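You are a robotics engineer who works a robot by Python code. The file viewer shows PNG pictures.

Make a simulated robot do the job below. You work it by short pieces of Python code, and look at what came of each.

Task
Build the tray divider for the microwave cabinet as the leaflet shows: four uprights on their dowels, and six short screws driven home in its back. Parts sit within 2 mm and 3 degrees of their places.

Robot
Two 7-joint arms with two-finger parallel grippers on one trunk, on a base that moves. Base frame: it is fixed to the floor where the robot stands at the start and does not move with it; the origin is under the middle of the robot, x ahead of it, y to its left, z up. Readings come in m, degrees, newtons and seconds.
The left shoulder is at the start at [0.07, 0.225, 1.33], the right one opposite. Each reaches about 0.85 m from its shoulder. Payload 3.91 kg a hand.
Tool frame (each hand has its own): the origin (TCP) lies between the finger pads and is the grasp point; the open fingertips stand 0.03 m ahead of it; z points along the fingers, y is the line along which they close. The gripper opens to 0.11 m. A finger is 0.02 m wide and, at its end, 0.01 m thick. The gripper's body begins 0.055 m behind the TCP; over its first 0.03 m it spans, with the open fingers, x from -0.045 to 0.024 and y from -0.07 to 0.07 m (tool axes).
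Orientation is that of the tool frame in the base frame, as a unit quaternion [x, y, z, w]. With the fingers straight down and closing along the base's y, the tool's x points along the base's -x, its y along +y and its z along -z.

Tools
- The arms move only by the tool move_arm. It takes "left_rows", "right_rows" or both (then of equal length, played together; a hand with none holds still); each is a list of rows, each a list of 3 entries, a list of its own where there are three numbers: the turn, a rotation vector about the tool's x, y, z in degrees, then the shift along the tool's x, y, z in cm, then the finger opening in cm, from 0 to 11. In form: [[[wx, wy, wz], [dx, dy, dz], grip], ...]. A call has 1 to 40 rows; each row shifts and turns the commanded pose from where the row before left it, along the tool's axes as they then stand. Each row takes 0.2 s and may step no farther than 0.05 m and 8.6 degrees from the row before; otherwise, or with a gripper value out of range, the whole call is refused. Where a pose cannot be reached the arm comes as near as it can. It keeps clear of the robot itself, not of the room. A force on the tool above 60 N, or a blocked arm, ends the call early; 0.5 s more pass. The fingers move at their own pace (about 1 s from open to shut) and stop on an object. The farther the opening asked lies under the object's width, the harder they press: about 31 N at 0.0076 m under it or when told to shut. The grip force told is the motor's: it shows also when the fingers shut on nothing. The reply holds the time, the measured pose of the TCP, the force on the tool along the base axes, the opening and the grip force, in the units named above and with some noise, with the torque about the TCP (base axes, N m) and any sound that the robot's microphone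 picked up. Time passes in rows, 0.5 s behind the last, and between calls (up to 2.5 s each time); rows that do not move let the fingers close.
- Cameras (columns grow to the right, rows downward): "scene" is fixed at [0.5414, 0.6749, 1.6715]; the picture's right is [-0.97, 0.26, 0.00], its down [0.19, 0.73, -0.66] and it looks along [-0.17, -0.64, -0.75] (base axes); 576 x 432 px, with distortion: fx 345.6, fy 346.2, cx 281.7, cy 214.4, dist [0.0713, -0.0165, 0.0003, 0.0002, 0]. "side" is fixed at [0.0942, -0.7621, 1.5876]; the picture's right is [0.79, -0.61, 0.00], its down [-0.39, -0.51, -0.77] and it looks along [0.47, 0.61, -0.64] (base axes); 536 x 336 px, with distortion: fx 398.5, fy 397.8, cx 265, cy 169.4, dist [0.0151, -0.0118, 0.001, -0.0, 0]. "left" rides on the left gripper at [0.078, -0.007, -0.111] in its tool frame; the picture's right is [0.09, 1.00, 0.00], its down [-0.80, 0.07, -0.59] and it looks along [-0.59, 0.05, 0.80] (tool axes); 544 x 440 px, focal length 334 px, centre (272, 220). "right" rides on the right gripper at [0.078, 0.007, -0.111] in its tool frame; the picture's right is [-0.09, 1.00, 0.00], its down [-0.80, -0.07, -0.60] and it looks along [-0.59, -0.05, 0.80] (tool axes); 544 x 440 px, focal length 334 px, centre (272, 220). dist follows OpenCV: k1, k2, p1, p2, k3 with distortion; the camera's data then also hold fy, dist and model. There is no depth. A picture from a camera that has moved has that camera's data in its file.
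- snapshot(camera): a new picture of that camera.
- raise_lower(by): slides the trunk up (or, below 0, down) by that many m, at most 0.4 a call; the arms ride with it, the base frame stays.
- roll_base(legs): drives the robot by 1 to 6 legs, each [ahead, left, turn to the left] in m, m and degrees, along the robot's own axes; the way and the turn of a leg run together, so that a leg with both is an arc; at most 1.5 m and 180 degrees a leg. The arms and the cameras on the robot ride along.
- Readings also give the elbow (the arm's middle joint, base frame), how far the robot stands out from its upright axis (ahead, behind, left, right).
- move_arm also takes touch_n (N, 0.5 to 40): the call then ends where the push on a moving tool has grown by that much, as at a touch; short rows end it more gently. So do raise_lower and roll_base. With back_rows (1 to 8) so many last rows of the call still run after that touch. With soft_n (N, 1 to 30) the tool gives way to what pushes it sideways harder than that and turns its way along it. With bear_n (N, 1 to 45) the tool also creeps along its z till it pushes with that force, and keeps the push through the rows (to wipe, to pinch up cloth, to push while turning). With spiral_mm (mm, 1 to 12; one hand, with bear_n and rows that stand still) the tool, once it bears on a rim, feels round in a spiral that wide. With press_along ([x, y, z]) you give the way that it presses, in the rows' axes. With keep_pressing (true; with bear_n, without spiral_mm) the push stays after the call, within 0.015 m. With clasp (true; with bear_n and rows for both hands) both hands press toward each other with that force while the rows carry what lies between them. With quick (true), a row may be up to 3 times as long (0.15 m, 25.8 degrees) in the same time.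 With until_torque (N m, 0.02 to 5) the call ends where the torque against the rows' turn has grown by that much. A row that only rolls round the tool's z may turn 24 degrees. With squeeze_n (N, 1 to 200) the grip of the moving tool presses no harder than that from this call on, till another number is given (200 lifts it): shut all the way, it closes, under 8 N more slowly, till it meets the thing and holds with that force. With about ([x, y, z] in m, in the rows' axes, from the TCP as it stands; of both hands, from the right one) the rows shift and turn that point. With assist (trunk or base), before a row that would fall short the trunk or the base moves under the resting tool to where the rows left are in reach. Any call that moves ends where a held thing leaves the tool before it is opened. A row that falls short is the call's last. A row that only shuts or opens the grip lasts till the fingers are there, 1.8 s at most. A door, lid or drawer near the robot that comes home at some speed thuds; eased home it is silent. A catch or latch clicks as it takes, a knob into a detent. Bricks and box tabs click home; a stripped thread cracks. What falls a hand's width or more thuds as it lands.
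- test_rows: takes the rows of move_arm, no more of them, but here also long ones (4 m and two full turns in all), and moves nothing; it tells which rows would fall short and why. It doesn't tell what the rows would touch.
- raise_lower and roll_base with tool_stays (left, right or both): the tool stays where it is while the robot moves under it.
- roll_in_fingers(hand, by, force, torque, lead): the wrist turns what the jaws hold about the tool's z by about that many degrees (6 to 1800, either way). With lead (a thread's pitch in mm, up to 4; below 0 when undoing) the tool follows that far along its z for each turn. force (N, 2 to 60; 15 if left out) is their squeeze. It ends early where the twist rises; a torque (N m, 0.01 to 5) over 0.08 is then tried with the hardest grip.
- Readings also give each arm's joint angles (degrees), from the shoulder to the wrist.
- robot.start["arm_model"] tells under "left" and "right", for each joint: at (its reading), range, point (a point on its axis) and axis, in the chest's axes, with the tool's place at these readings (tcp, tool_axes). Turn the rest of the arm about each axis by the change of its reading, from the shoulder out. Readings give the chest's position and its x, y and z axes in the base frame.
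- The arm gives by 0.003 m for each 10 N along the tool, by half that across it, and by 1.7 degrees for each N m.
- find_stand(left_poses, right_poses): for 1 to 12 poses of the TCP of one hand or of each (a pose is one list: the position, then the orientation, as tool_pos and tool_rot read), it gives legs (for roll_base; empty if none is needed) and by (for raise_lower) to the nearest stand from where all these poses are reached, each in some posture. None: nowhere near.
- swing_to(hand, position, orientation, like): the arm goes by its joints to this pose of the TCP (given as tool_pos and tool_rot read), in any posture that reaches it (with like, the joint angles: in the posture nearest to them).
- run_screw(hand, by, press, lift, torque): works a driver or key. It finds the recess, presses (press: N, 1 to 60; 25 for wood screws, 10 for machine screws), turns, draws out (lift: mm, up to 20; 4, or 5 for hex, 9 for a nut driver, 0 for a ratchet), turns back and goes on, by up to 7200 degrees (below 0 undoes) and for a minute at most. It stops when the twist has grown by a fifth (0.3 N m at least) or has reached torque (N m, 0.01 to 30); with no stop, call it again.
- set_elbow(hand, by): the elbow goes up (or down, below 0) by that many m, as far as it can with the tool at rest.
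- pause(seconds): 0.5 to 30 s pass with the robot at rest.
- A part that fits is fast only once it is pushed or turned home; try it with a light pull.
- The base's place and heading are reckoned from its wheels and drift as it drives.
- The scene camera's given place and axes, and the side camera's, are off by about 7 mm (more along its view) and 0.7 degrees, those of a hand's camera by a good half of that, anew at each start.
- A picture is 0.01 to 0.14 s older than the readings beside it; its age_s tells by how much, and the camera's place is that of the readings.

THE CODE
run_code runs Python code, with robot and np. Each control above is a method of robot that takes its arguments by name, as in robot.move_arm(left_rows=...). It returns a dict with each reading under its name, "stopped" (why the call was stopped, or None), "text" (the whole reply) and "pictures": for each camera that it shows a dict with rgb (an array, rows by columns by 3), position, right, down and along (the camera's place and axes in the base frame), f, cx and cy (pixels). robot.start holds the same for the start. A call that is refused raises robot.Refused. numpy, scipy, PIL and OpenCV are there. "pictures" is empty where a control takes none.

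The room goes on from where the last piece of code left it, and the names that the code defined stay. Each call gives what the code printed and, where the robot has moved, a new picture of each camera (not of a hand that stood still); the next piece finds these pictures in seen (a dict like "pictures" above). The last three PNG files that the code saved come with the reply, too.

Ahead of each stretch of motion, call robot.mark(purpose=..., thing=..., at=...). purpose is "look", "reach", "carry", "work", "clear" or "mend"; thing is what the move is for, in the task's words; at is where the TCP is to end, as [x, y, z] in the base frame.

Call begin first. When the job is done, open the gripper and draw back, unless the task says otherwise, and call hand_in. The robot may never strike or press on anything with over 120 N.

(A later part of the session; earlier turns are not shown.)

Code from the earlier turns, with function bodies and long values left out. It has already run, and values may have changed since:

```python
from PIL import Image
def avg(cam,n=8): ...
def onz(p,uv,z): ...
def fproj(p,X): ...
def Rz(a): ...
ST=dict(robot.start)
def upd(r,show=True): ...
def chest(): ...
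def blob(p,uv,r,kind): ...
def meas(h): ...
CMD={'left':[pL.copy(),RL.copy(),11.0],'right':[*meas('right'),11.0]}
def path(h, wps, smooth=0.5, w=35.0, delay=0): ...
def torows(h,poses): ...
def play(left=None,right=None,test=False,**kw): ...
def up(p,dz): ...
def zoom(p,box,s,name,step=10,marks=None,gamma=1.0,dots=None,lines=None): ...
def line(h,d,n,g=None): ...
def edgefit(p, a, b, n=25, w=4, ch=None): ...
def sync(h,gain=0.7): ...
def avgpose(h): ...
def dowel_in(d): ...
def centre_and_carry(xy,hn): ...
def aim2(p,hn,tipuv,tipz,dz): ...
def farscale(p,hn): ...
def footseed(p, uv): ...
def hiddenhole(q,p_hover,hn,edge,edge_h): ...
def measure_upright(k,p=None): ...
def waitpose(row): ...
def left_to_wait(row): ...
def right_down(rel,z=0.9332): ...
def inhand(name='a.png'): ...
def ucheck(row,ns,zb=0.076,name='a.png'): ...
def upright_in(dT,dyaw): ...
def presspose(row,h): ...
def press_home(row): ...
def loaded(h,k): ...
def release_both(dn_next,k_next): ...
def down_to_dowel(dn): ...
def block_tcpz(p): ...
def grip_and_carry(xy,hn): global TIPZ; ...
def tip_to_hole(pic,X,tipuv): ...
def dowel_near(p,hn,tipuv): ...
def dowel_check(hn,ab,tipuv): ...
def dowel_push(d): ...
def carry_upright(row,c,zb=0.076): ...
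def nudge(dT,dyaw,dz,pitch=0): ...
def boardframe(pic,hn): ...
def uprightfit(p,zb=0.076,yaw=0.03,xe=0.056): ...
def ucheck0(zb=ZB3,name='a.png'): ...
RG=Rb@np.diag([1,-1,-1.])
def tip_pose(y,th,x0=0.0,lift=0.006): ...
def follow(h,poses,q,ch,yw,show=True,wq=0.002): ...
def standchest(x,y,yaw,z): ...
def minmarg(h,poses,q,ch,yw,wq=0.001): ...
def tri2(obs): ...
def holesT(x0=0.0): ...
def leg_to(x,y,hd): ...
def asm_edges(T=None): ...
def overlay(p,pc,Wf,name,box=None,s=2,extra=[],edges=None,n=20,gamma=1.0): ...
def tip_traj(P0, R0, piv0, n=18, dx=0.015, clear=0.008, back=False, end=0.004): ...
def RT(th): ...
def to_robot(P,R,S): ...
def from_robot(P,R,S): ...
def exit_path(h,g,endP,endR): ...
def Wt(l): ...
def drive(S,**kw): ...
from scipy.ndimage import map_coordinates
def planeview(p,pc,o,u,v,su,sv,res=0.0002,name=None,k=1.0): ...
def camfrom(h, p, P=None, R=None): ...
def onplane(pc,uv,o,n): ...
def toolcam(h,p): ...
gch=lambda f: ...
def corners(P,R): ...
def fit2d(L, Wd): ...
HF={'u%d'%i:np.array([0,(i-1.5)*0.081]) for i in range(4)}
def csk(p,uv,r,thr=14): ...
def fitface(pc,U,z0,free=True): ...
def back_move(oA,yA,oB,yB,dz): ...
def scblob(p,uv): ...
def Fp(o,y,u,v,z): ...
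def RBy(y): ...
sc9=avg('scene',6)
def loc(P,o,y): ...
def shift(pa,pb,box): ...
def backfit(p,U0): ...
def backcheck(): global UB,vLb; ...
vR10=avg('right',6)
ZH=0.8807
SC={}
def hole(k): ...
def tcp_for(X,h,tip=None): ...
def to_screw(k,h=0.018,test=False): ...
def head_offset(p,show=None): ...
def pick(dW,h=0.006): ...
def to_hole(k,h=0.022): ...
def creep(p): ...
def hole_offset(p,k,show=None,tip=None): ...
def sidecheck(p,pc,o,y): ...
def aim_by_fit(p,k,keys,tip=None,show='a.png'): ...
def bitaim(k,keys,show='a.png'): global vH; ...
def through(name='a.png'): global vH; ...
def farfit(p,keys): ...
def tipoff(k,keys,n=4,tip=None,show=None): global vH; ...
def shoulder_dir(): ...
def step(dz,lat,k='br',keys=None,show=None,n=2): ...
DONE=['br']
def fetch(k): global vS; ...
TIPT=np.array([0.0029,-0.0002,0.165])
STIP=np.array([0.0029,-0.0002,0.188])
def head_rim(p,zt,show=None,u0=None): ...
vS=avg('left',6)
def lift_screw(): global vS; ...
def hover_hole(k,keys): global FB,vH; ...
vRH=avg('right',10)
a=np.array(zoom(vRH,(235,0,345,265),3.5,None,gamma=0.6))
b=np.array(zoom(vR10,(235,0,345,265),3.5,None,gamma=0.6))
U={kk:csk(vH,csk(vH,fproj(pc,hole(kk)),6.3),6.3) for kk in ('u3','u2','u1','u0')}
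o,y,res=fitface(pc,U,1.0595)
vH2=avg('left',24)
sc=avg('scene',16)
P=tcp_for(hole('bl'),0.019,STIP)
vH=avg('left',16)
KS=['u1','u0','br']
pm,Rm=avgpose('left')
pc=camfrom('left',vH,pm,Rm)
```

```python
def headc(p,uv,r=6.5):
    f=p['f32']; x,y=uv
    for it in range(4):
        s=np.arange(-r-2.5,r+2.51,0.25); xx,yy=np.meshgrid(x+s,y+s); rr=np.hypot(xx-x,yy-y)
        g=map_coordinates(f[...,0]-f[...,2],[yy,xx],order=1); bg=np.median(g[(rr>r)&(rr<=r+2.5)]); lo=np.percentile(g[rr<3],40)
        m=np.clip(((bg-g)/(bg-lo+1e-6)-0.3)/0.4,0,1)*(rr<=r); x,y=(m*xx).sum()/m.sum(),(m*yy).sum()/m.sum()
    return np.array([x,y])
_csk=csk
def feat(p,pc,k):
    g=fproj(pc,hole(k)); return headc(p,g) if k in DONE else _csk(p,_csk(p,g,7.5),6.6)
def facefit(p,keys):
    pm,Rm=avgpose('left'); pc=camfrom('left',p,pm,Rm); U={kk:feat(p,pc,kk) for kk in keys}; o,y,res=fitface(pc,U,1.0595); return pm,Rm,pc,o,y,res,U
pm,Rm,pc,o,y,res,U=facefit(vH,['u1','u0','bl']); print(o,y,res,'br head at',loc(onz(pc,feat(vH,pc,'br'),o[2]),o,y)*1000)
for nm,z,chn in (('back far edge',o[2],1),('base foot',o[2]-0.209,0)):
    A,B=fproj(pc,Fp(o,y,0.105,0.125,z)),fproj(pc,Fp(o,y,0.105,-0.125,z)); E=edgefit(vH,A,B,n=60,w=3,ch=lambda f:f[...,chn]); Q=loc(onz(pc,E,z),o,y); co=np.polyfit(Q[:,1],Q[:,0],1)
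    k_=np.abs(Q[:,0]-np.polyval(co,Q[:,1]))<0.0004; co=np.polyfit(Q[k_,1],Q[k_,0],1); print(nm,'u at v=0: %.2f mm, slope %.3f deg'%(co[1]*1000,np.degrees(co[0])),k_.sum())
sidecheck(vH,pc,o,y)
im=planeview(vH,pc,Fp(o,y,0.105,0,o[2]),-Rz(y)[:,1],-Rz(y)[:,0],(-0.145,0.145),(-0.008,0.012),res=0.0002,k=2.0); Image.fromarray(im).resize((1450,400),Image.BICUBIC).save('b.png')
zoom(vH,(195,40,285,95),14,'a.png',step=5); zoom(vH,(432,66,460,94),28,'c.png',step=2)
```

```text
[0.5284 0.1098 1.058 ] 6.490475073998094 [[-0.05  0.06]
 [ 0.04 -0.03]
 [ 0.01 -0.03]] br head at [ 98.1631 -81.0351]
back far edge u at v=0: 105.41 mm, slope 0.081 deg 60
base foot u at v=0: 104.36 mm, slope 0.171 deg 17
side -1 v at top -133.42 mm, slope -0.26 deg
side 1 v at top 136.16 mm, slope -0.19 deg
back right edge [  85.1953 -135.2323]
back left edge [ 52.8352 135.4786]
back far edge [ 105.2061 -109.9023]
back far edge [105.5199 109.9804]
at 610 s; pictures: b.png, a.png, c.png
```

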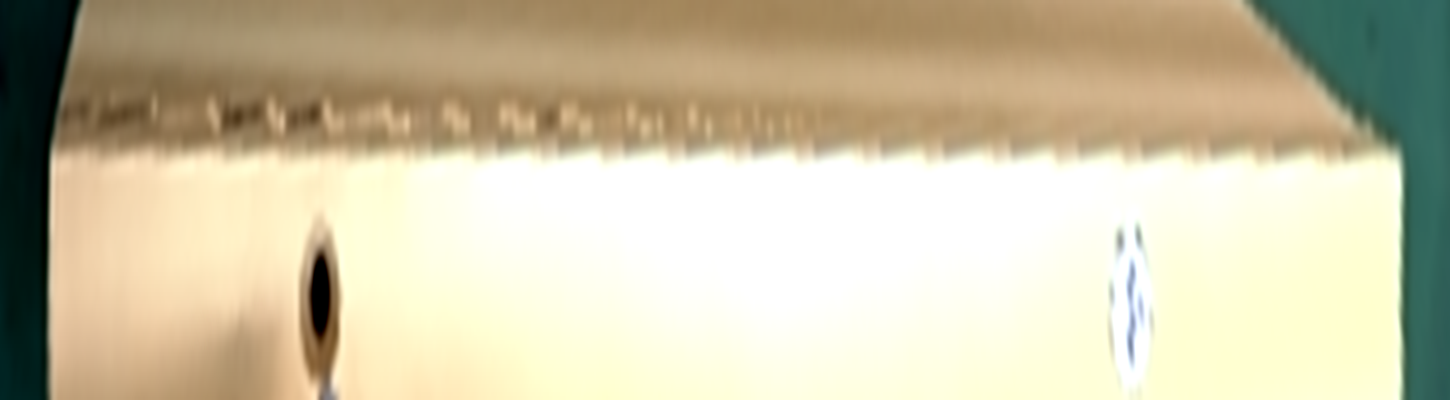

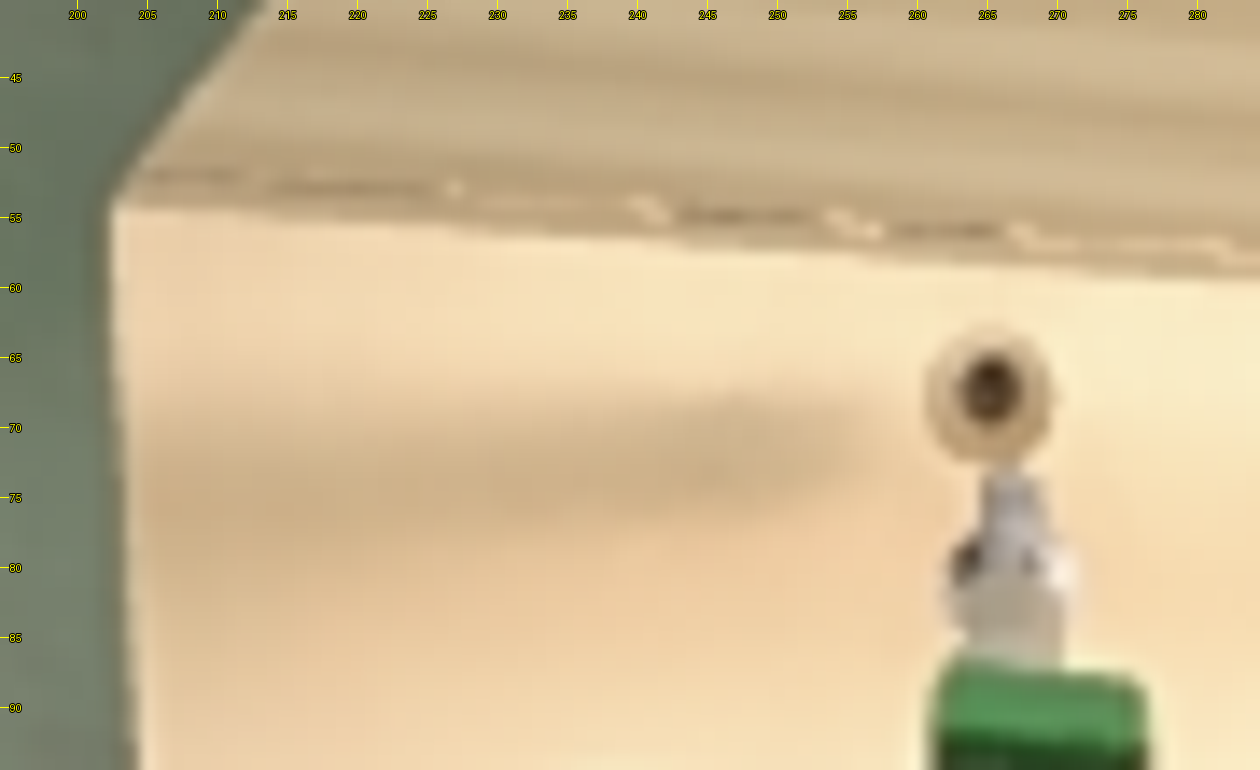

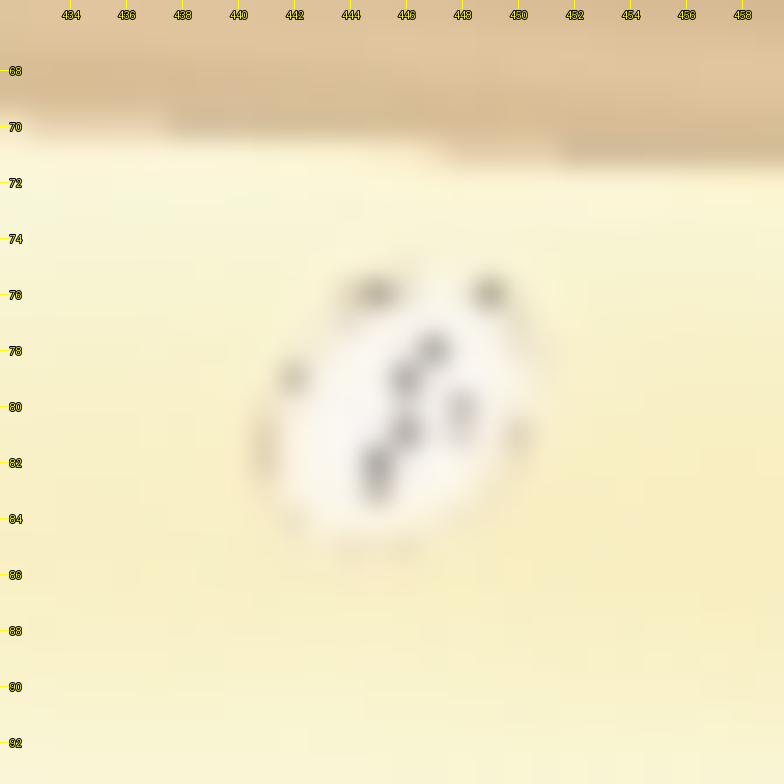

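```python
def aim(k,keys,n=3,tip=None,show=None):
    global vH
    vH=avg('left',n); pm,Rm,pc,o,y,res,U=facefit(vH,keys); X=Fp(o,y,*HF[k],o[2])+FB; tip=TIPT if tip is None else tip; dW=X-(pm+Rm@tip)
    if show: zoom(vH,(250,60,284,98),22,show,step=2,marks=[fproj(pc,X)],dots=[fproj(toolcam('left',vH),np.r_[tip[:2],tip[2]-dW[2]])])
    print('  hole - tip mm',(dW*1000).round(1),'res %.2f'%np.abs(res).max()); return dW
def hover_hole(k,keys):
    global vH,FB
    vH=avg('left',10); pm,Rm,pc,o,y,res,U=facefit(vH,keys); Xf=Fp(o,y,*HF[k],o[2])
    u=csk(vH,csk(vH,fproj(pc,Xf),5.8),5.8); ud=blob(vH,u,3.0,'hole'); X1=onz(pc,u,o[2]); X2=onz(pc,ud,o[2]-0.0025); X=(X1+2*X2)/3; X[2]=o[2]; FB=X-Xf
    dW=X-(pm+Rm@STIP); print('fit',o,'yaw %.2f'%y,'res',np.abs(res).max(),'rim-fit',((X1-Xf)*1000).round(1),'dark-fit',((X2-Xf)*1000).round(1),'hole - point',(dW*1000).round(1))
    zoom(vH,(248,54,286,92),20,'a.png',step=2,marks=[fproj(pc,X)],dots=[fproj(pc,Xf)]); return dW
def step(dz,lat,k,keys,rows=2,show=None,n=1):
    p0,R0,_=CMD['left']; P=p0+np.r_[lat[:2],-dz]
    r=upd(robot.move_arm(left_rows=torows('left',[(p0+(P-p0)*(i+1)/rows,R0,0.0) for i in range(rows)])),False); CMD['left'][0]=P
    print('t %.1f F'%r['time'],r['left_wrist_force'],'M',r['left_moment'],'z %.4f'%r['left_tool_pos'][2],'cmd z %.4f'%P[2],r['stopped'],[l for l in r['text'].split('\n') if 'sound' in l or 'hear' in l])
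    return aim(k,keys,n,TIPT,show),r
def start_screw(k,keys,dW):
    ch,yw=chest(); rr=np.linalg.norm((ch+Rz(yw)@[0.066,0.223,0]-CMD['left'][0])[:2])/0.53; sdv=shoulder_dir()
    robot.mark(purpose='work',thing='screw',at=tcp_for(hole(k),-0.002).tolist())
    p0,R0,_=CMD['left']; a=p0+dW+[0,0,0.003]
    r=play(left=[(p0+(a-p0)*f,R0,0.0) for f in (0.35,0.7,1.0)])
    d=aim(k,keys,3,STIP)
    if np.linalg.norm(d[:2])>0.003: return None
    a=CMD['left'][0]+np.r_[d[:2],0]; tot=-d[2]+0.0122
    r=play(left=[(up(a,-z),R0,0.0) for z in np.r_[0.0005,np.linspace(0.003,tot,5)]],touch_n=7)
    d=aim(k,keys,3,TIPT)
    if r['stopped'] or -d[2]>0.0135 or np.linalg.norm(d[:2])>0.0025: return None
    for i in range(5):
        lat=np.clip(d,-0.0015,0.0015)*0.7; F=r['left_wrist_force'][2]+3.1
        d,r=step(0.002*(0.6+0.4*rr),sdv*(0.0007*rr if F<12 else 0.0)+lat,k,keys,show='b.png')
        if np.linalg.norm(d[:2])>0.0025 or r['left_wrist_force'][2]>22: return None
        if -d[2]<0.0085: break
    return d
dW=hover_hole('bl',KS); d=start_screw('bl',KS,dW)
```

```text
fit [0.5293 0.1108 1.0596] yaw 6.48 res 0.17 rim-fit [-0.2 -0.8  0. ] dark-fit [-0.2 -0.9 -2.5] hole - point [  0.2   1.3 -16.8]
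t=610.9 stopped=None
 left pos [0.6123 0.2027 1.2517] err(mm) [-1.   1.1 -1. ] rot err [-0.35  0.1  -0.06] F [-0.1, 0.1, -3.1] M [-0.04, 0.01, -0.03] w 0.0420 gf 31.4 q [ 131.   24. -124.   96.  -70.   35.  -17.]
  > left joints allow a turn about the tool's z of: [160.0, -190.0]
  hole - tip mm [ 0.1 -0.7 -5.2] res 0.11
t=612.5 stopped=None
 left pos [0.6114 0.2007 1.2366] err(mm) [-1.9 -0.3  1.3] rot err [-0.34 -0.13 -0.06] F [0.4, -0.2, -1.3] M [-0.03, -0.02, 0.02] w 0.0420 gf 31.0 q [ 130.   24. -126.   97.  -68.   33.  -16.]
  > left joints allow a turn about the tool's z of: [170.0, -190.0]
  hole - tip mm [  1.1   0.6 -11.7] res 0.09
t 613.0 F [0.3, -0.6, 4.3] M [0.01, 0.07, 0.0] z 1.2366 cmd z 1.2334 None []
  hole - tip mm [  1.1   0.9 -11.4] res 0.17
t 613.5 F [-1.0, -0.8, 7.3] M [-0.07, 0.06, 0.09] z 1.2366 cmd z 1.2316 None []
  hole - tip mm [  1.    0.8 -12. ] res 0.21
t 615.2 F [-1.1, -1.2, 9.6] M [-0.15, 0.07, 0.09] z 1.2365 cmd z 1.2297 None []
  hole - tip mm [  1.2   0.7 -11.6] res 0.17
t 616.7 F [-1.0, -0.7, 10.3] M [-0.08, 0.02, 0.04] z 1.2366 cmd z 1.2278 None []
  hole - tip mm [  0.8   0.7 -12.2] res 0.12
t 618.5 F [-0.2, 0.8, 14.6] M [0.12, -0.03, 0.16] z 1.2324 cmd z 1.2259 None []
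  hole - tip mm [-1.4 -1.3 -8.6] res 0.08
at 619 s; pictures: scene, left, side, a.png, b.png
```

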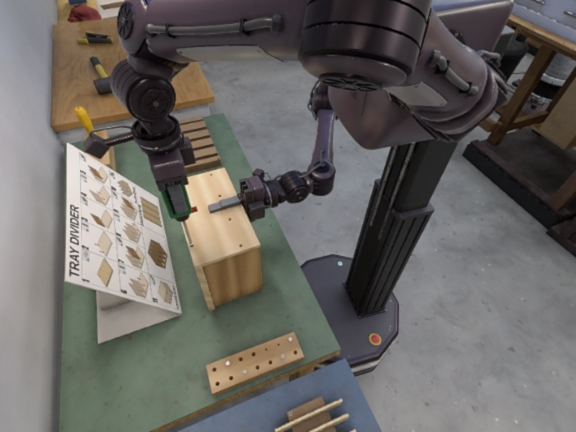

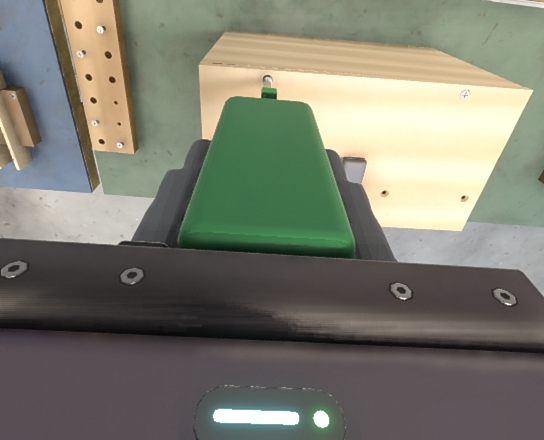

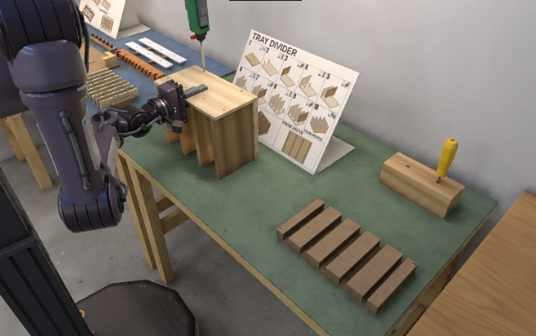

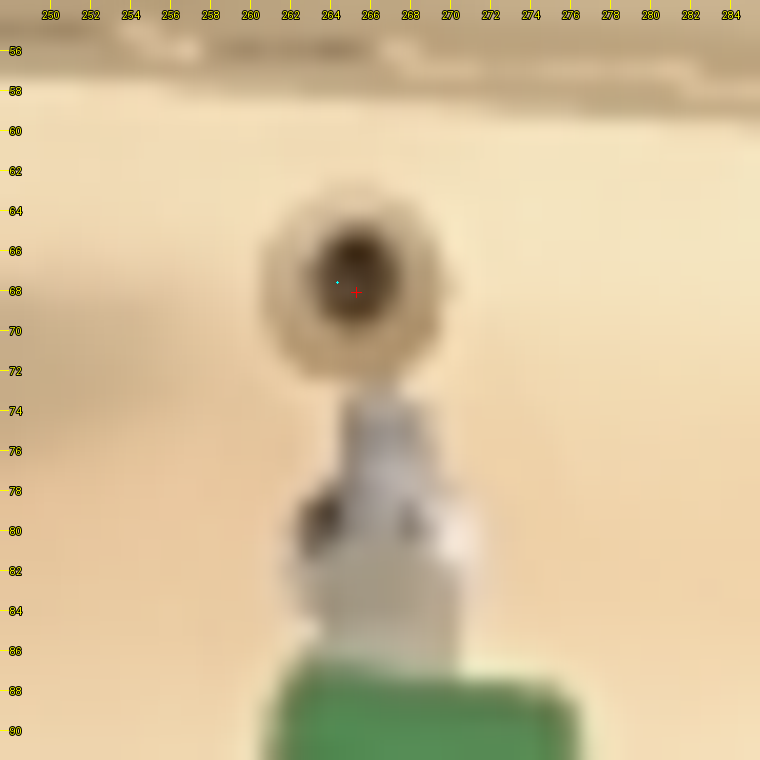

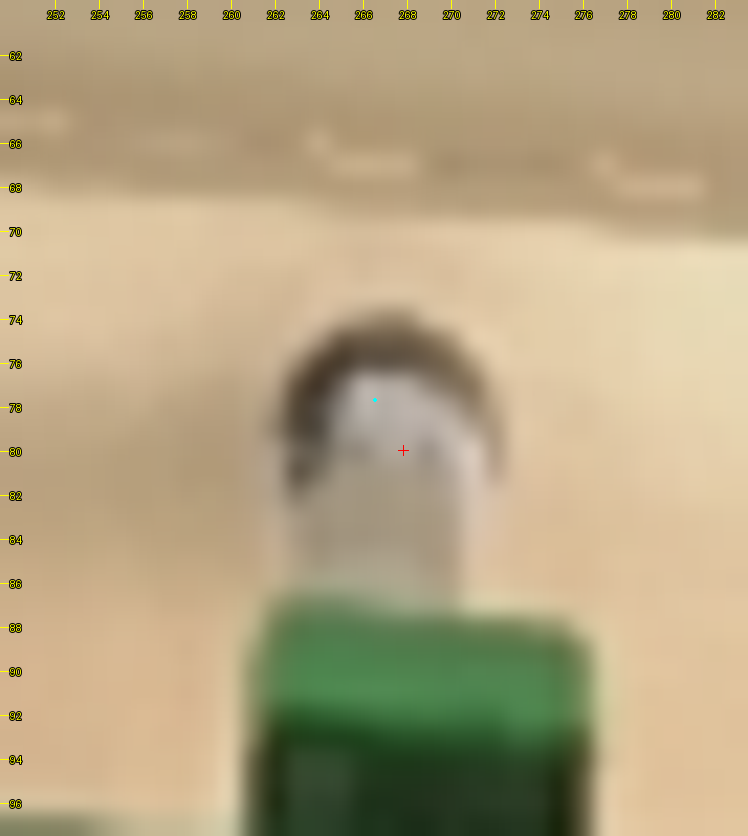

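```python
def drive_home(k,keys,d):
    p0,R0,_=CMD['left']; lat=np.r_[np.clip(d[:2],-0.0015,0.0015)*0.7,0]+shoulder_dir()*0.001
    rows=torows('left',[(p0+lat*min(1,(i+1)/3),R0,0.0) for i in range(14)])
    for it in range(3):
        r=upd(robot.move_arm(left_rows=rows,bear_n=25),False)
        print('t %.1f F'%r['time'],r['left_wrist_force'],r.get('left_mean force'),'M',r['left_moment'],'z %.4f'%r['left_tool_pos'][2],r['stopped'],[l for l in r['text'].split('\n') if not l.startswith(('time','left','right','trunk','robot x','stands','chest'))])
        d=aim(k,keys,1,TIPT,'b.png'); rows=[[[0,0,0],[0,0,0],0.0]]*6
        if r['stopped'] or d[2]>0.001 or np.linalg.norm(d[:2])>0.003: break
    return d,r
d,r=drive_home('bl',KS,d)
if d[2]>0.001:
    CMD['left'][:2]=meas('left')[0]-[0,0,0.009],CMD['left'][1]
    robot.mark(purpose='clear',thing='screw',at=up(CMD['left'][0],0.03).tolist())
    r=play(left=[(up(CMD['left'][0],z),CMD['left'][1],0.0) for z in (0.006,0.013,0.022,0.031)]); sync('left',1.0)
    vH=avg('left',10); zoom(vH,(248,54,286,92),20,'a.png',step=2)
```

```text
t 625.4 F [0.8, 1.9, 19.5] [0.27, 1.52, 19.52] M [0.31, -0.18, 0.33] z 1.2245 None []
  hole - tip mm [-1.6 -1.4  0.4] res 0.07
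t 628.0 F [-0.3, 1.5, 21.5] [0.16, 1.73, 21.46] M [0.27, -0.08, 0.55] z 1.2220 None []
  hole - tip mm [-1.3 -1.3  1.4] res 0.11
t=629.3 stopped=None
 left pos [0.6118 0.2018 1.244 ] err(mm) [ 0.6 -0.4  0. ] rot err [-0.11 -0.12 -0.06] F [0.3, 0.5, -3.5] M [0.04, -0.02, -0.01] w 0.0420 gf 31.2 q [ 130.   24. -125.   97.  -69.   34.  -16.]
  > left joints allow a turn about the tool's z of: [160.0, -190.0]
at 629 s; pictures: scene, left, side, b.png, a.png
```

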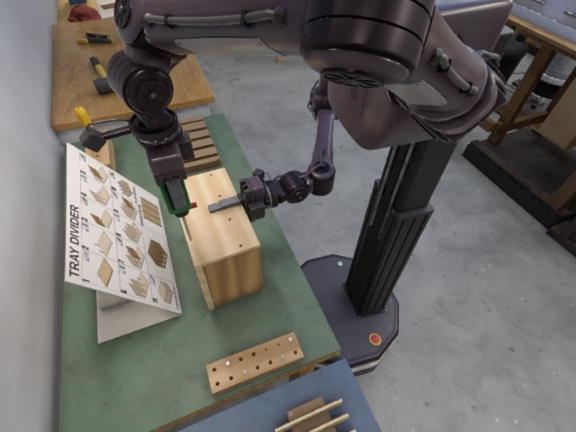

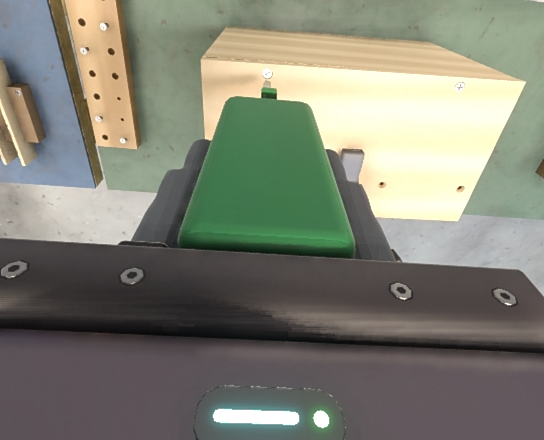

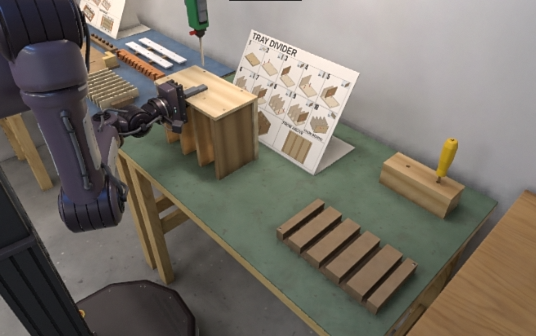

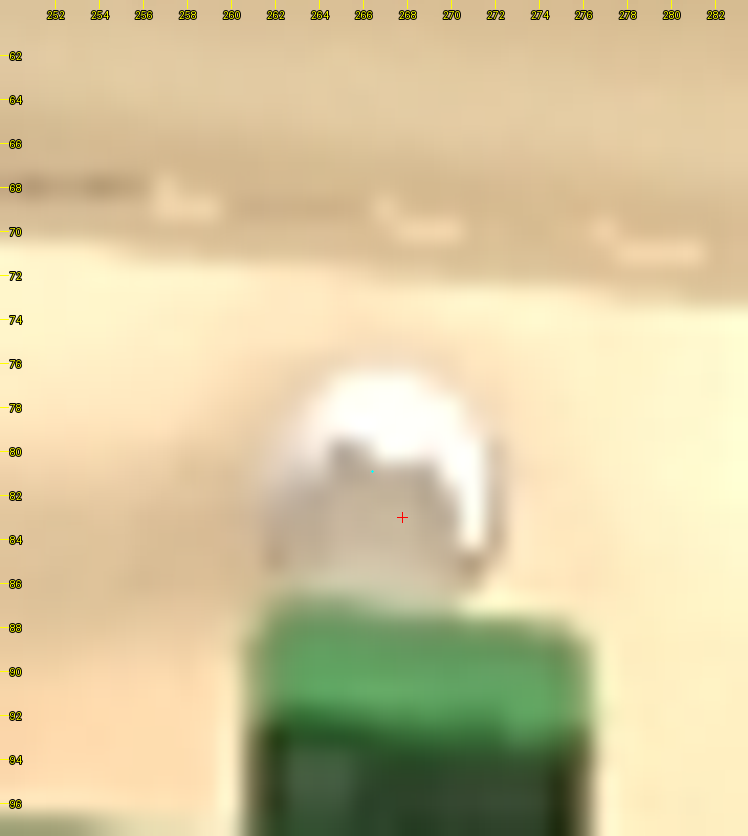

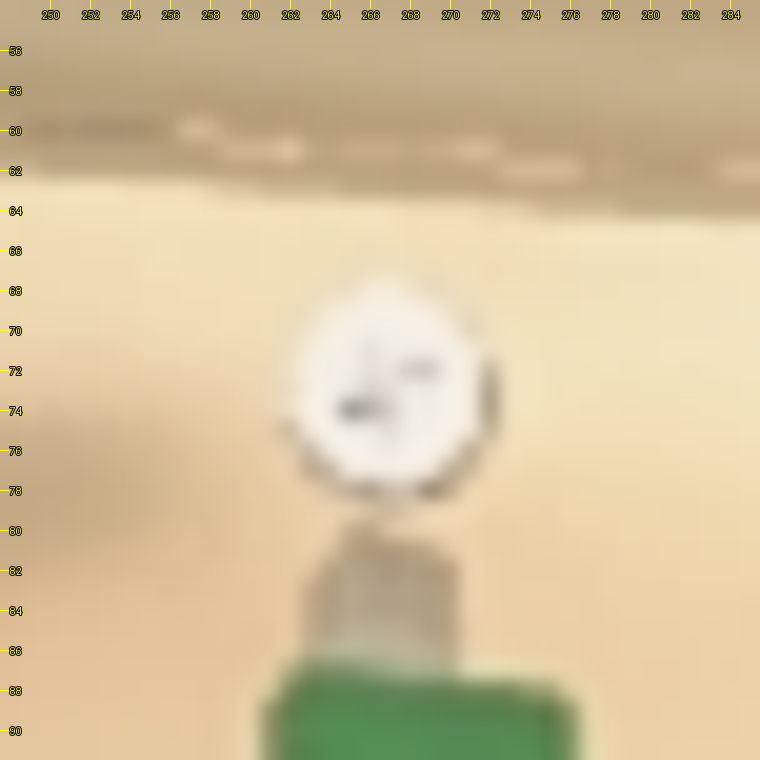

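```python
DONE=['br','bl']
for k in ('s_r0','s_l1','s_l4','s_r5'): SC[k]=SC[k]+[-0.0012,0.001,0]
def fetch(k):
    global vS
    r=to_screw(k,0.016)
    if r is None or r['stopped']: return False
    vS=avg('left',6); dW=head_rim(vS,avgpose('left')[0][2]-ZH,'a.png')
    if np.linalg.norm(dW[:2])>0.0048: return False
    r=play(left=line('left',dW+[0,0,0.0025],3))
    vS=avg('left',6); dW=head_rim(vS,avgpose('left')[0][2]-ZH,'a.png')
    if np.linalg.norm(dW[:2])>0.003: return False
    robot.mark(purpose='work',thing='screw',at=up(CMD['left'][0],dW[2]-0.002).tolist())
    p0,R0,_=CMD['left']; a=p0+np.r_[dW[:2]*1.1,0]; tot=-dW[2]+0.0042
    r=play(left=[(a,R0,0.0)]+[(up(a,-z),R0,0.0) for z in np.linspace(0.0012,tot,5)])
    vS=avg('left',4); d=head_rim(vS,0.163,'a.png'); z=avgpose('left')[0][2]; print('  z',round(z,4))
    if np.linalg.norm(d[:2])>0.0012 or r['left_wrist_force'][2]<0: return False
    return lift_screw()
ok=fetch('s_r0'); print(ok)
```

```text
15 rows; every row is in reach
t=632.4 stopped=None
 left pos [0.4409 0.3886 1.0613] err(mm) [-2.6  0.4 -0.4] rot err [ 0.    0.   -0.06] F [0.1, 0.1, -3.5] M [0.03, 0.01, -0.01] w 0.0420 gf 30.8 q [ 110.   78. -128.  128.  -72.   -8.  -37.]
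  > left joints allow a turn about the tool's z of: [130.0, -210.0]
  head px [265.2  72.1] score 23 head - tip (tool mm) [ 2.6 -1.3 14.9]
t=633.4 stopped=None
 left pos [0.4442 0.39   1.0475] err(mm) [-1.8  0.3 -1.8] rot err [-0.11 -0.12 -0.06] F [-0.2, 0.9, -3.1] M [0.0, 0.0, 0.0] w 0.0420 gf 30.9 q [ 105.   77. -126.  126.  -70.  -10.  -38.]
  > left joints allow a turn about the tool's z of: [130.0, -210.0]
  head px [265.5  80.7] score 21 head - tip (tool mm) [-0.8 -0.7  2.4]
t=634.7 stopped=None
 left pos [0.4426 0.391  1.0439] err(mm) [-2.4  0.6  1.2] rot err [ 0.02 -0.34 -0.06] F [0.2, 1.0, 4.5] M [0.0, -0.02, 0.03] w 0.0420 gf 30.9 q [ 104.   77. -126.  126.  -69.  -11.  -38.]
  > left joints allow a turn about the tool's z of: [130.0, -210.0]
  head px [266.8  81.5] score 21 head - tip (tool mm) [-0.3  0.3 -2. ]
  z 1.0438
t=638.5 stopped=None
 left pos [0.4424 0.391  1.0696] err(mm) [-2.6  0.6  0.9] rot err [-0.22 -0.13  0.05] F [-0.3, 0.7, -3.9] M [0.03, -0.01, -0.05] w 0.0420 gf 31.1 q [ 107.   79. -124.  128.  -74.   -8.  -37.]
  > left joints allow a turn about the tool's z of: [130.0, -210.0]
  head px [266.8  80.9] score 21 head - tip (tool mm) [ 0.2  0.3 -2. ]
True
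at 638 s; pictures: scene, left, side, a.png, b.png
```

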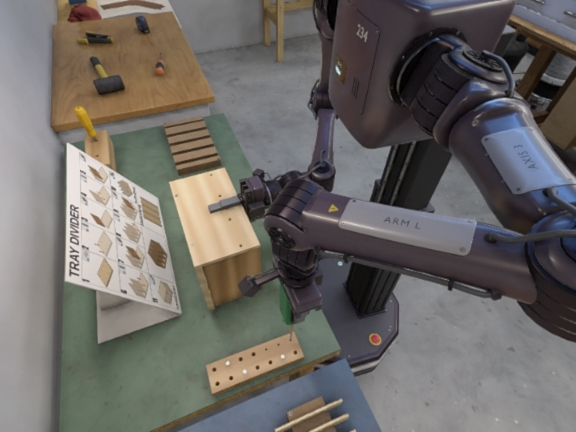

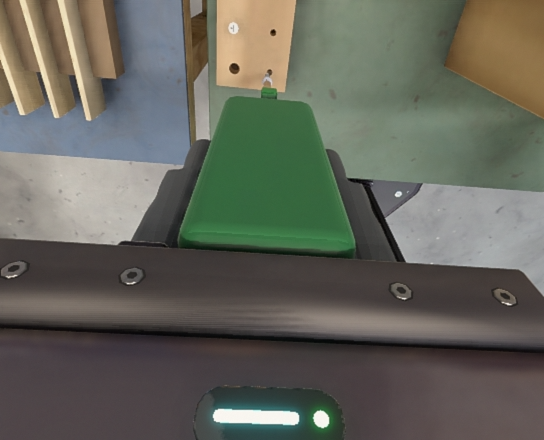

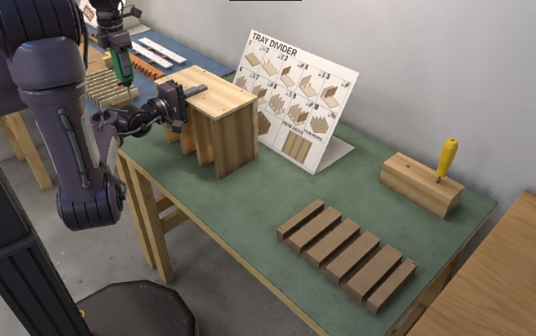

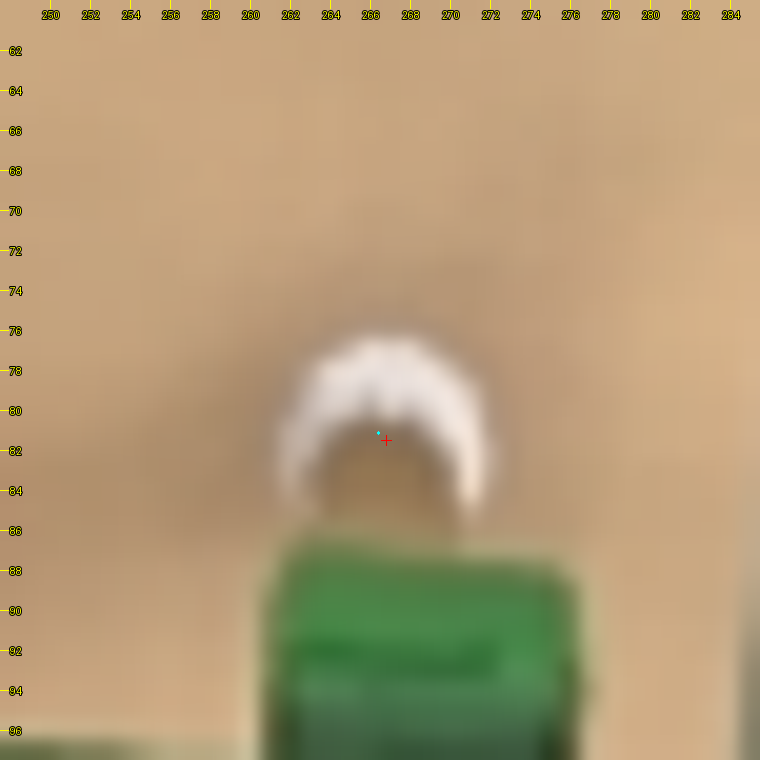

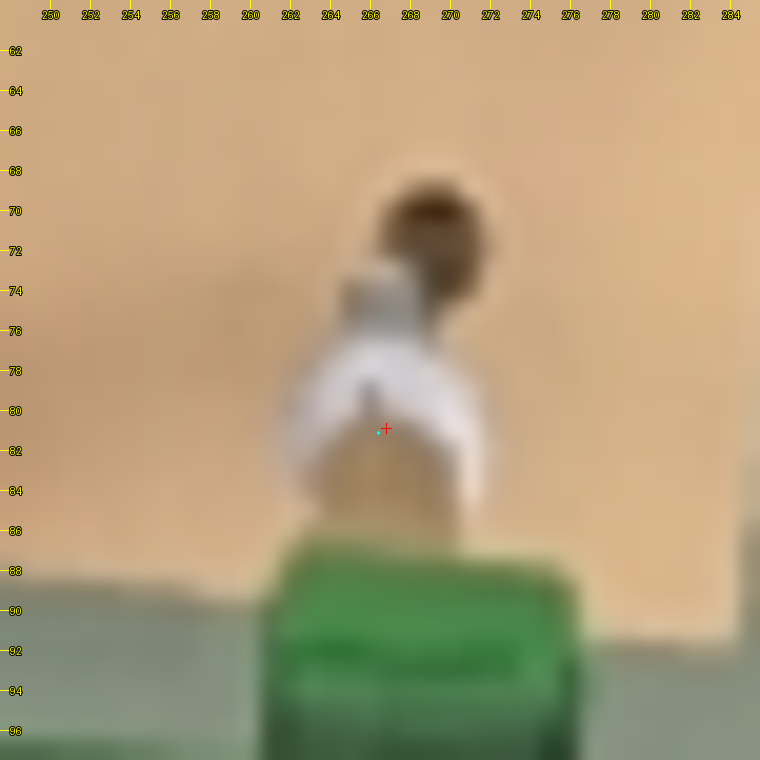

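```python
def to_hole(k,h=0.019):
    p0=CMD['left'][0]; P=tcp_for(hole(k),h,STIP); zt=P[2]+0.014
    def at(y): f=np.clip((y-p0[1])/(P[1]-p0[1]),0,1); a=p0+(P-p0)*f; a[2]=zt; return a
    a=at(0.31); wps=[(up(p0,0.015),RG,0.0,0.09),(np.r_[p0[:2]+(a-p0)[:2]*0.3,zt-0.06],RG,0.0,0.18),(a,RG,0.0,0.18)]
    if P[1]<0.1: wps.append((at(0.082),RG,0.0,0.17))
    ps=path('left',wps+[(P,RG,0.0,0.14)],smooth=0.7 if P[1]>0.1 else 0.55)
    t=play(left=ps,test=True)
    if 'every row' in t['text']:
        robot.mark(purpose='carry',thing='screw',at=up(P,-h-0.011).tolist())
        return play(left=ps)
def start_screw(k,keys,dW):
    ch,yw=chest(); rr=np.linalg.norm((ch+Rz(yw)@[0.066,0.223,0]-CMD['left'][0])[:2])/0.53; sdv=shoulder_dir()
    robot.mark(purpose='work',thing='screw',at=tcp_for(hole(k),-0.002).tolist())
    p0,R0,_=CMD['left']; a=p0+dW+[0,0,0.003]
    r=play(left=[(p0+(a-p0)*f,R0,0.0) for f in (0.35,0.7,1.0)])
    d=aim(k,keys,3,STIP)
    if np.linalg.norm(d[:2])>0.003: return None
    a=CMD['left'][0]+np.r_[d[:2],0]; tot=-d[2]+0.0122
    r=play(left=[(up(a,-z),R0,0.0) for z in np.r_[0.0005,np.linspace(0.003,tot,5)]],touch_n=7)
    d=aim(k,keys,3,TIPT)
    if r['stopped'] or -d[2]>0.0138 or np.linalg.norm(d[:2])>0.0025: return None
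    for i in range(5):
        lat=np.clip(d,-0.0015,0.0015)*(0.7 if i==0 else 0.3); F=r['left_wrist_force'][2]+3.1
        d,r=step(0.0028*(0.6+0.4*rr),sdv*(0.0009*rr if F<13 else 0.0)+lat,k,keys,rows=3,show='b.png')
        if np.linalg.norm(d[:2])>0.0028 or r['left_wrist_force'][2]>22: return None
        if -d[2]<0.0095 and r['left_moment'][2]>0.08: return d
def drive_home(k,keys,d,N=27):
    p0,R0,_=CMD['left']; lat=np.r_[np.clip(d[:2],-0.0015,0.0015)*0.6,0]+shoulder_dir()*0.001
    rows=torows('left',[(p0+lat*min(1,(i+1)/3),R0,0.0) for i in range(20)])
    for it in range(3):
        r=upd(robot.move_arm(left_rows=rows,bear_n=N),False)
        print('t %.1f F'%r['time'],r['left_wrist_force'],r.get('left_mean force'),'M',r['left_moment'],'z %.4f'%r['left_tool_pos'][2],r['stopped'],[l for l in r['text'].split('\n') if not l.startswith(('time','left','right','trunk','robot x','stands','chest'))])
        d=aim(k,keys,1,TIPT,'b.png'); rows=[[[0,0,0],[0,0,0],0.0]]*4
        if r['stopped'] or (d[2]>0.0003 and r['left_moment'][2]>0.48) or np.linalg.norm(d[:2])>0.003: break
    return d,r
def draw_off():
    global vH
    CMD['left'][0]=meas('left')[0]-[0,0,0.009]
    robot.mark(purpose='clear',thing='screw',at=up(CMD['left'][0],0.035).tolist())
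    r=play(left=[(up(CMD['left'][0],z),CMD['left'][1],0.0) for z in (0.006,0.014,0.025,0.036)]); sync('left',1.0)
    vH=avg('left',10); zoom(vH,(248,50,286,88),20,'c.png',step=2)
def screw_in(k,keys):
    r=to_hole(k)
    if r is None or r['stopped']: return False
    dW=hover_hole(k,keys)
    if np.linalg.norm(dW[:2])>0.006 or np.linalg.norm(FB)>0.002: return False
    d=start_screw(k,keys,dW)
    if d is None: return False
    d,r=drive_home(k,keys,d)
    if d[2]>0.0003 and r['left_moment'][2]>0.48: draw_off(); DONE.append(k); return True
    return False
oK=np.array([0.5284,0.1100,1.0595]); yK=6.48
KS=['u2','u1','u0']; print(screw_in('u3',KS))
```

```text
14 rows; every row is in reach
t=641.6 stopped=None
 left pos [0.5092 0.2296 1.265 ] err(mm) [-2.6 -0.6 -1.5] rot err [-0.22 -0.13 -0.06] F [0.0, -1.2, -2.6] M [0.02, -0.01, 0.03] w 0.0420 gf 31.1 q [ 141.   38. -122.  121.  -71.   34.   -6.]
  > left joints allow a turn about the tool's z of: [170.0, -180.0]
fit [0.528  0.1099 1.0583] yaw 6.33 res 0.05 rim-fit [-0.2  0.2  0. ] dark-fit [-0.2  0.  -2.5] hole - point [  1.3   1.6 -18.6]
t=642.5 stopped=None
 left pos [0.5116 0.2314 1.249 ] err(mm) [-1.5 -0.5 -1.9] rot err [-0.22 -0.13 -0.06] F [0.6, -0.3, -2.1] M [0.02, -0.02, 0.0] w 0.0420 gf 31.0 q [ 139.   38. -123.  122.  -70.   31.   -6.]
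  > left joints allow a turn about the tool's z of: [170.0, -180.0]
  hole - tip mm [-0.2  0.1 -1. ] res 0.20
t=644.0 stopped=None
 left pos [0.5095 0.2318 1.2372] err(mm) [-3.4 -0.1 -0.5] rot err [-0.22 -0.13 -0.06] F [-0.6, -0.9, -2.9] M [-0.01, -0.04, -0.03] w 0.0420 gf 31.2 q [ 138.   38. -125.  122.  -68.   29.   -5.]
  > left joints allow a turn about the tool's z of: [170.0, -180.0]
code137:8: RuntimeWarning: invalid value encountered in scalar divide
  x,y=(m*xx).sum()/m.sum(),(m*yy).sum()/m.sum()
  hole - tip mm [nan nan nan] res nan
Traceback (most recent call last):
  File "code190", line 53, in <module>
    KS=['u2','u1','u0']; print(screw_in('u3',KS))
                               ~~~~~~~~^^^^^^^^^
  File "code190", line 47, in screw_in
    d=start_screw(k,keys,dW)
  File "code190", line 24, in start_screw
    d,r=step(0.0028*(0.6+0.4*rr),sdv*(0.0009*rr if F<13 else 0.0)+lat,k,keys,rows=3,show='b.png')
        ~~~~^^^^^^^^^^^^^^^^^^^^^^^^^^^^^^^^^^^^^^^^^^^^^^^^^^^^^^^^^^^^^^^^^^^^^^^^^^^^^^^^^^^^^
  File "code187", line 14, in step
    r=upd(robot.move_arm(left_rows=torows('left',[(p0+(P-p0)*(i+1)/rows,R0,0.0) for i in range(rows)])),False); CMD['left'][0]=P
          ~~~~~~~~~~~~~~^^^^^^^^^^^^^^^^^^^^^^^^^^^^^^^^^^^^^^^^^^^^^^^^^^^^^^^^^^^^^^^^^^^^^^^^^^^^^^^
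Refused: NaN is not a number from -150 to 150
at 644 s; pictures: scene, left, side, a.png
```

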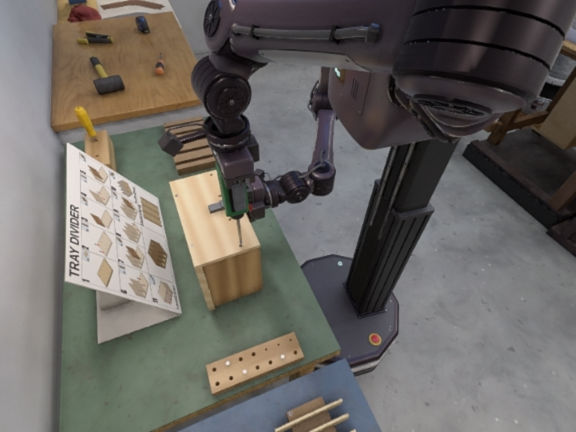

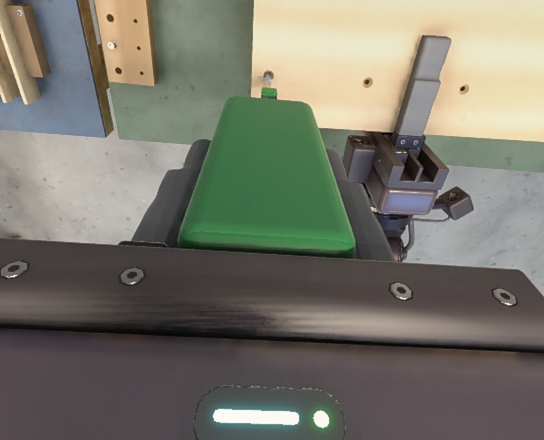

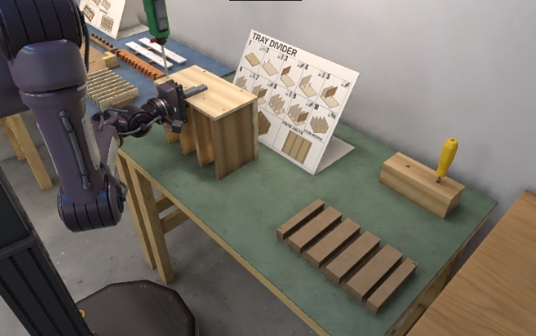

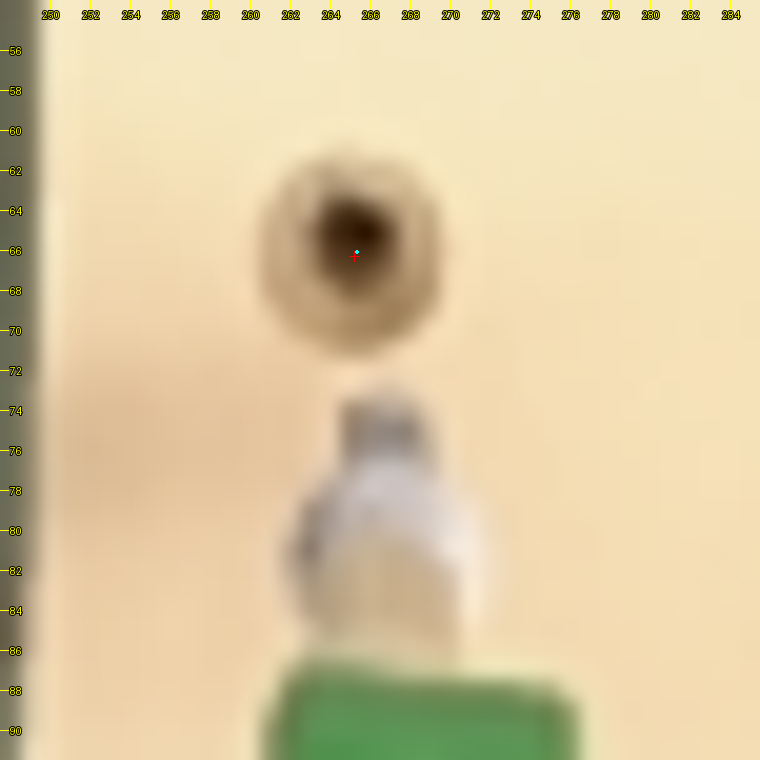

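```python
def facefit(p,keys):
    pm,Rm=avgpose('left'); pc=camfrom('left',p,pm,Rm); keys=[k for k in keys if 11<fproj(pc,hole(k))[0]<532 and fproj(pc,hole(k))[1]>10]
    U={kk:feat(p,pc,kk) for kk in keys}; U={k:u for k,u in U.items() if np.isfinite(u).all()}; assert len(U)>=2
    o,y,res=fitface(pc,U,1.0595); return pm,Rm,pc,o,y,res,U
def push_in(k,keys,d,r):
    ch,yw=chest(); rr=np.linalg.norm((ch+Rz(yw)@[0.066,0.223,0]-CMD['left'][0])[:2])/0.53; sdv=shoulder_dir()
    for i in range(6):
        lat=np.clip(d,-0.002,0.002)*(0.7 if i==0 else 0.3); F=r['left_wrist_force'][2]+3.1
        d,r=step(0.0028*(0.6+0.4*rr),sdv*(0.0009*rr if 1<F<13 else 0.0)+lat,k,keys,rows=3,show='b.png')
        if np.linalg.norm(d[:2])>0.0028 or r['left_wrist_force'][2]>22: return None
        if -d[2]<0.0098 and r['left_moment'][2]>0.08: return d
def start_screw(k,keys,dW):
    robot.mark(purpose='work',thing='screw',at=tcp_for(hole(k),-0.002).tolist())
    p0,R0,_=CMD['left']; a=p0+dW+[0,0,0.003]
    r=play(left=[(p0+(a-p0)*f,R0,0.0) for f in (0.35,0.7,1.0)])
    d=aim(k,keys,3,STIP)
    if np.linalg.norm(d[:2])>0.003: return None
    a=CMD['left'][0]+np.r_[d[:2],0]; tot=-d[2]+0.0122
    r=play(left=[(up(a,-z),R0,0.0) for z in np.r_[0.0005,np.linspace(0.003,tot,5)]],touch_n=7)
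    d=aim(k,keys,3,TIPT)
    if r['stopped'] or -d[2]>0.0145 or np.linalg.norm(d[:2])>0.003: return None
    return push_in(k,keys,d,r)
KS=['u2','u1']; d=aim('u3',KS,4,TIPT,'a.png')
if np.linalg.norm(d[:2])<0.003:
    d=push_in('u3',KS,d,ST)
    if d is not None:
        d,r=drive_home('u3',KS,d)
        if d[2]>0.0003 and r['left_moment'][2]>0.48: draw_off(); DONE.append('u3')
print(DONE)
```

```text
hole - tip mm [  1.1  -1.  -12.5] res 0.00
t 644.8 F [-0.2, -0.7, 4.2] M [-0.02, 0.01, -0.01] z 1.2353 cmd z 1.2353 None []
  hole - tip mm [ -1.5  -0.4 -12.1] res 0.00
t 646.7 F [1.0, 0.3, 5.8] M [0.13, -0.16, 0.04] z 1.2348 cmd z 1.2329 None []
  hole - tip mm [ -0.8  -0.9 -12. ] res 0.00
t 648.7 F [-0.2, 1.4, 7.7] M [0.2, -0.14, 0.11] z 1.2342 cmd z 1.2305 None []
  hole - tip mm [ -0.7  -0.7 -10.4] res 0.00
t 650.6 F [2.0, 0.9, 12.0] M [0.23, -0.25, 0.17] z 1.2331 cmd z 1.2281 None []
  hole - tip mm [-0.7 -0.8 -9. ] res 0.00
t 655.9 F [0.6, 2.5, 23.1] [1.25, 1.94, 21.35] M [0.38, -0.25, 0.63] z 1.2222 None []
  hole - tip mm [-1.  -0.9  0.7] res 0.00
t=657.7 stopped=None
 left pos [0.5055 0.2323 1.2469] err(mm) [-3.4  2.1 -2.3] rot err [-0.11 -0.12 -0.06] F [0.3, -0.5, -3.6] M [0.0, 0.01, 0.01] w 0.0420 gf 31.3 q [ 139.   38. -123.  123.  -70.   30.   -5.]
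  > left joints allow a turn about the tool's z of: [170.0, -180.0]
['br', 'bl', 'u3']
at 658 s; pictures: scene, left, side, a.png, b.png, c.png
```

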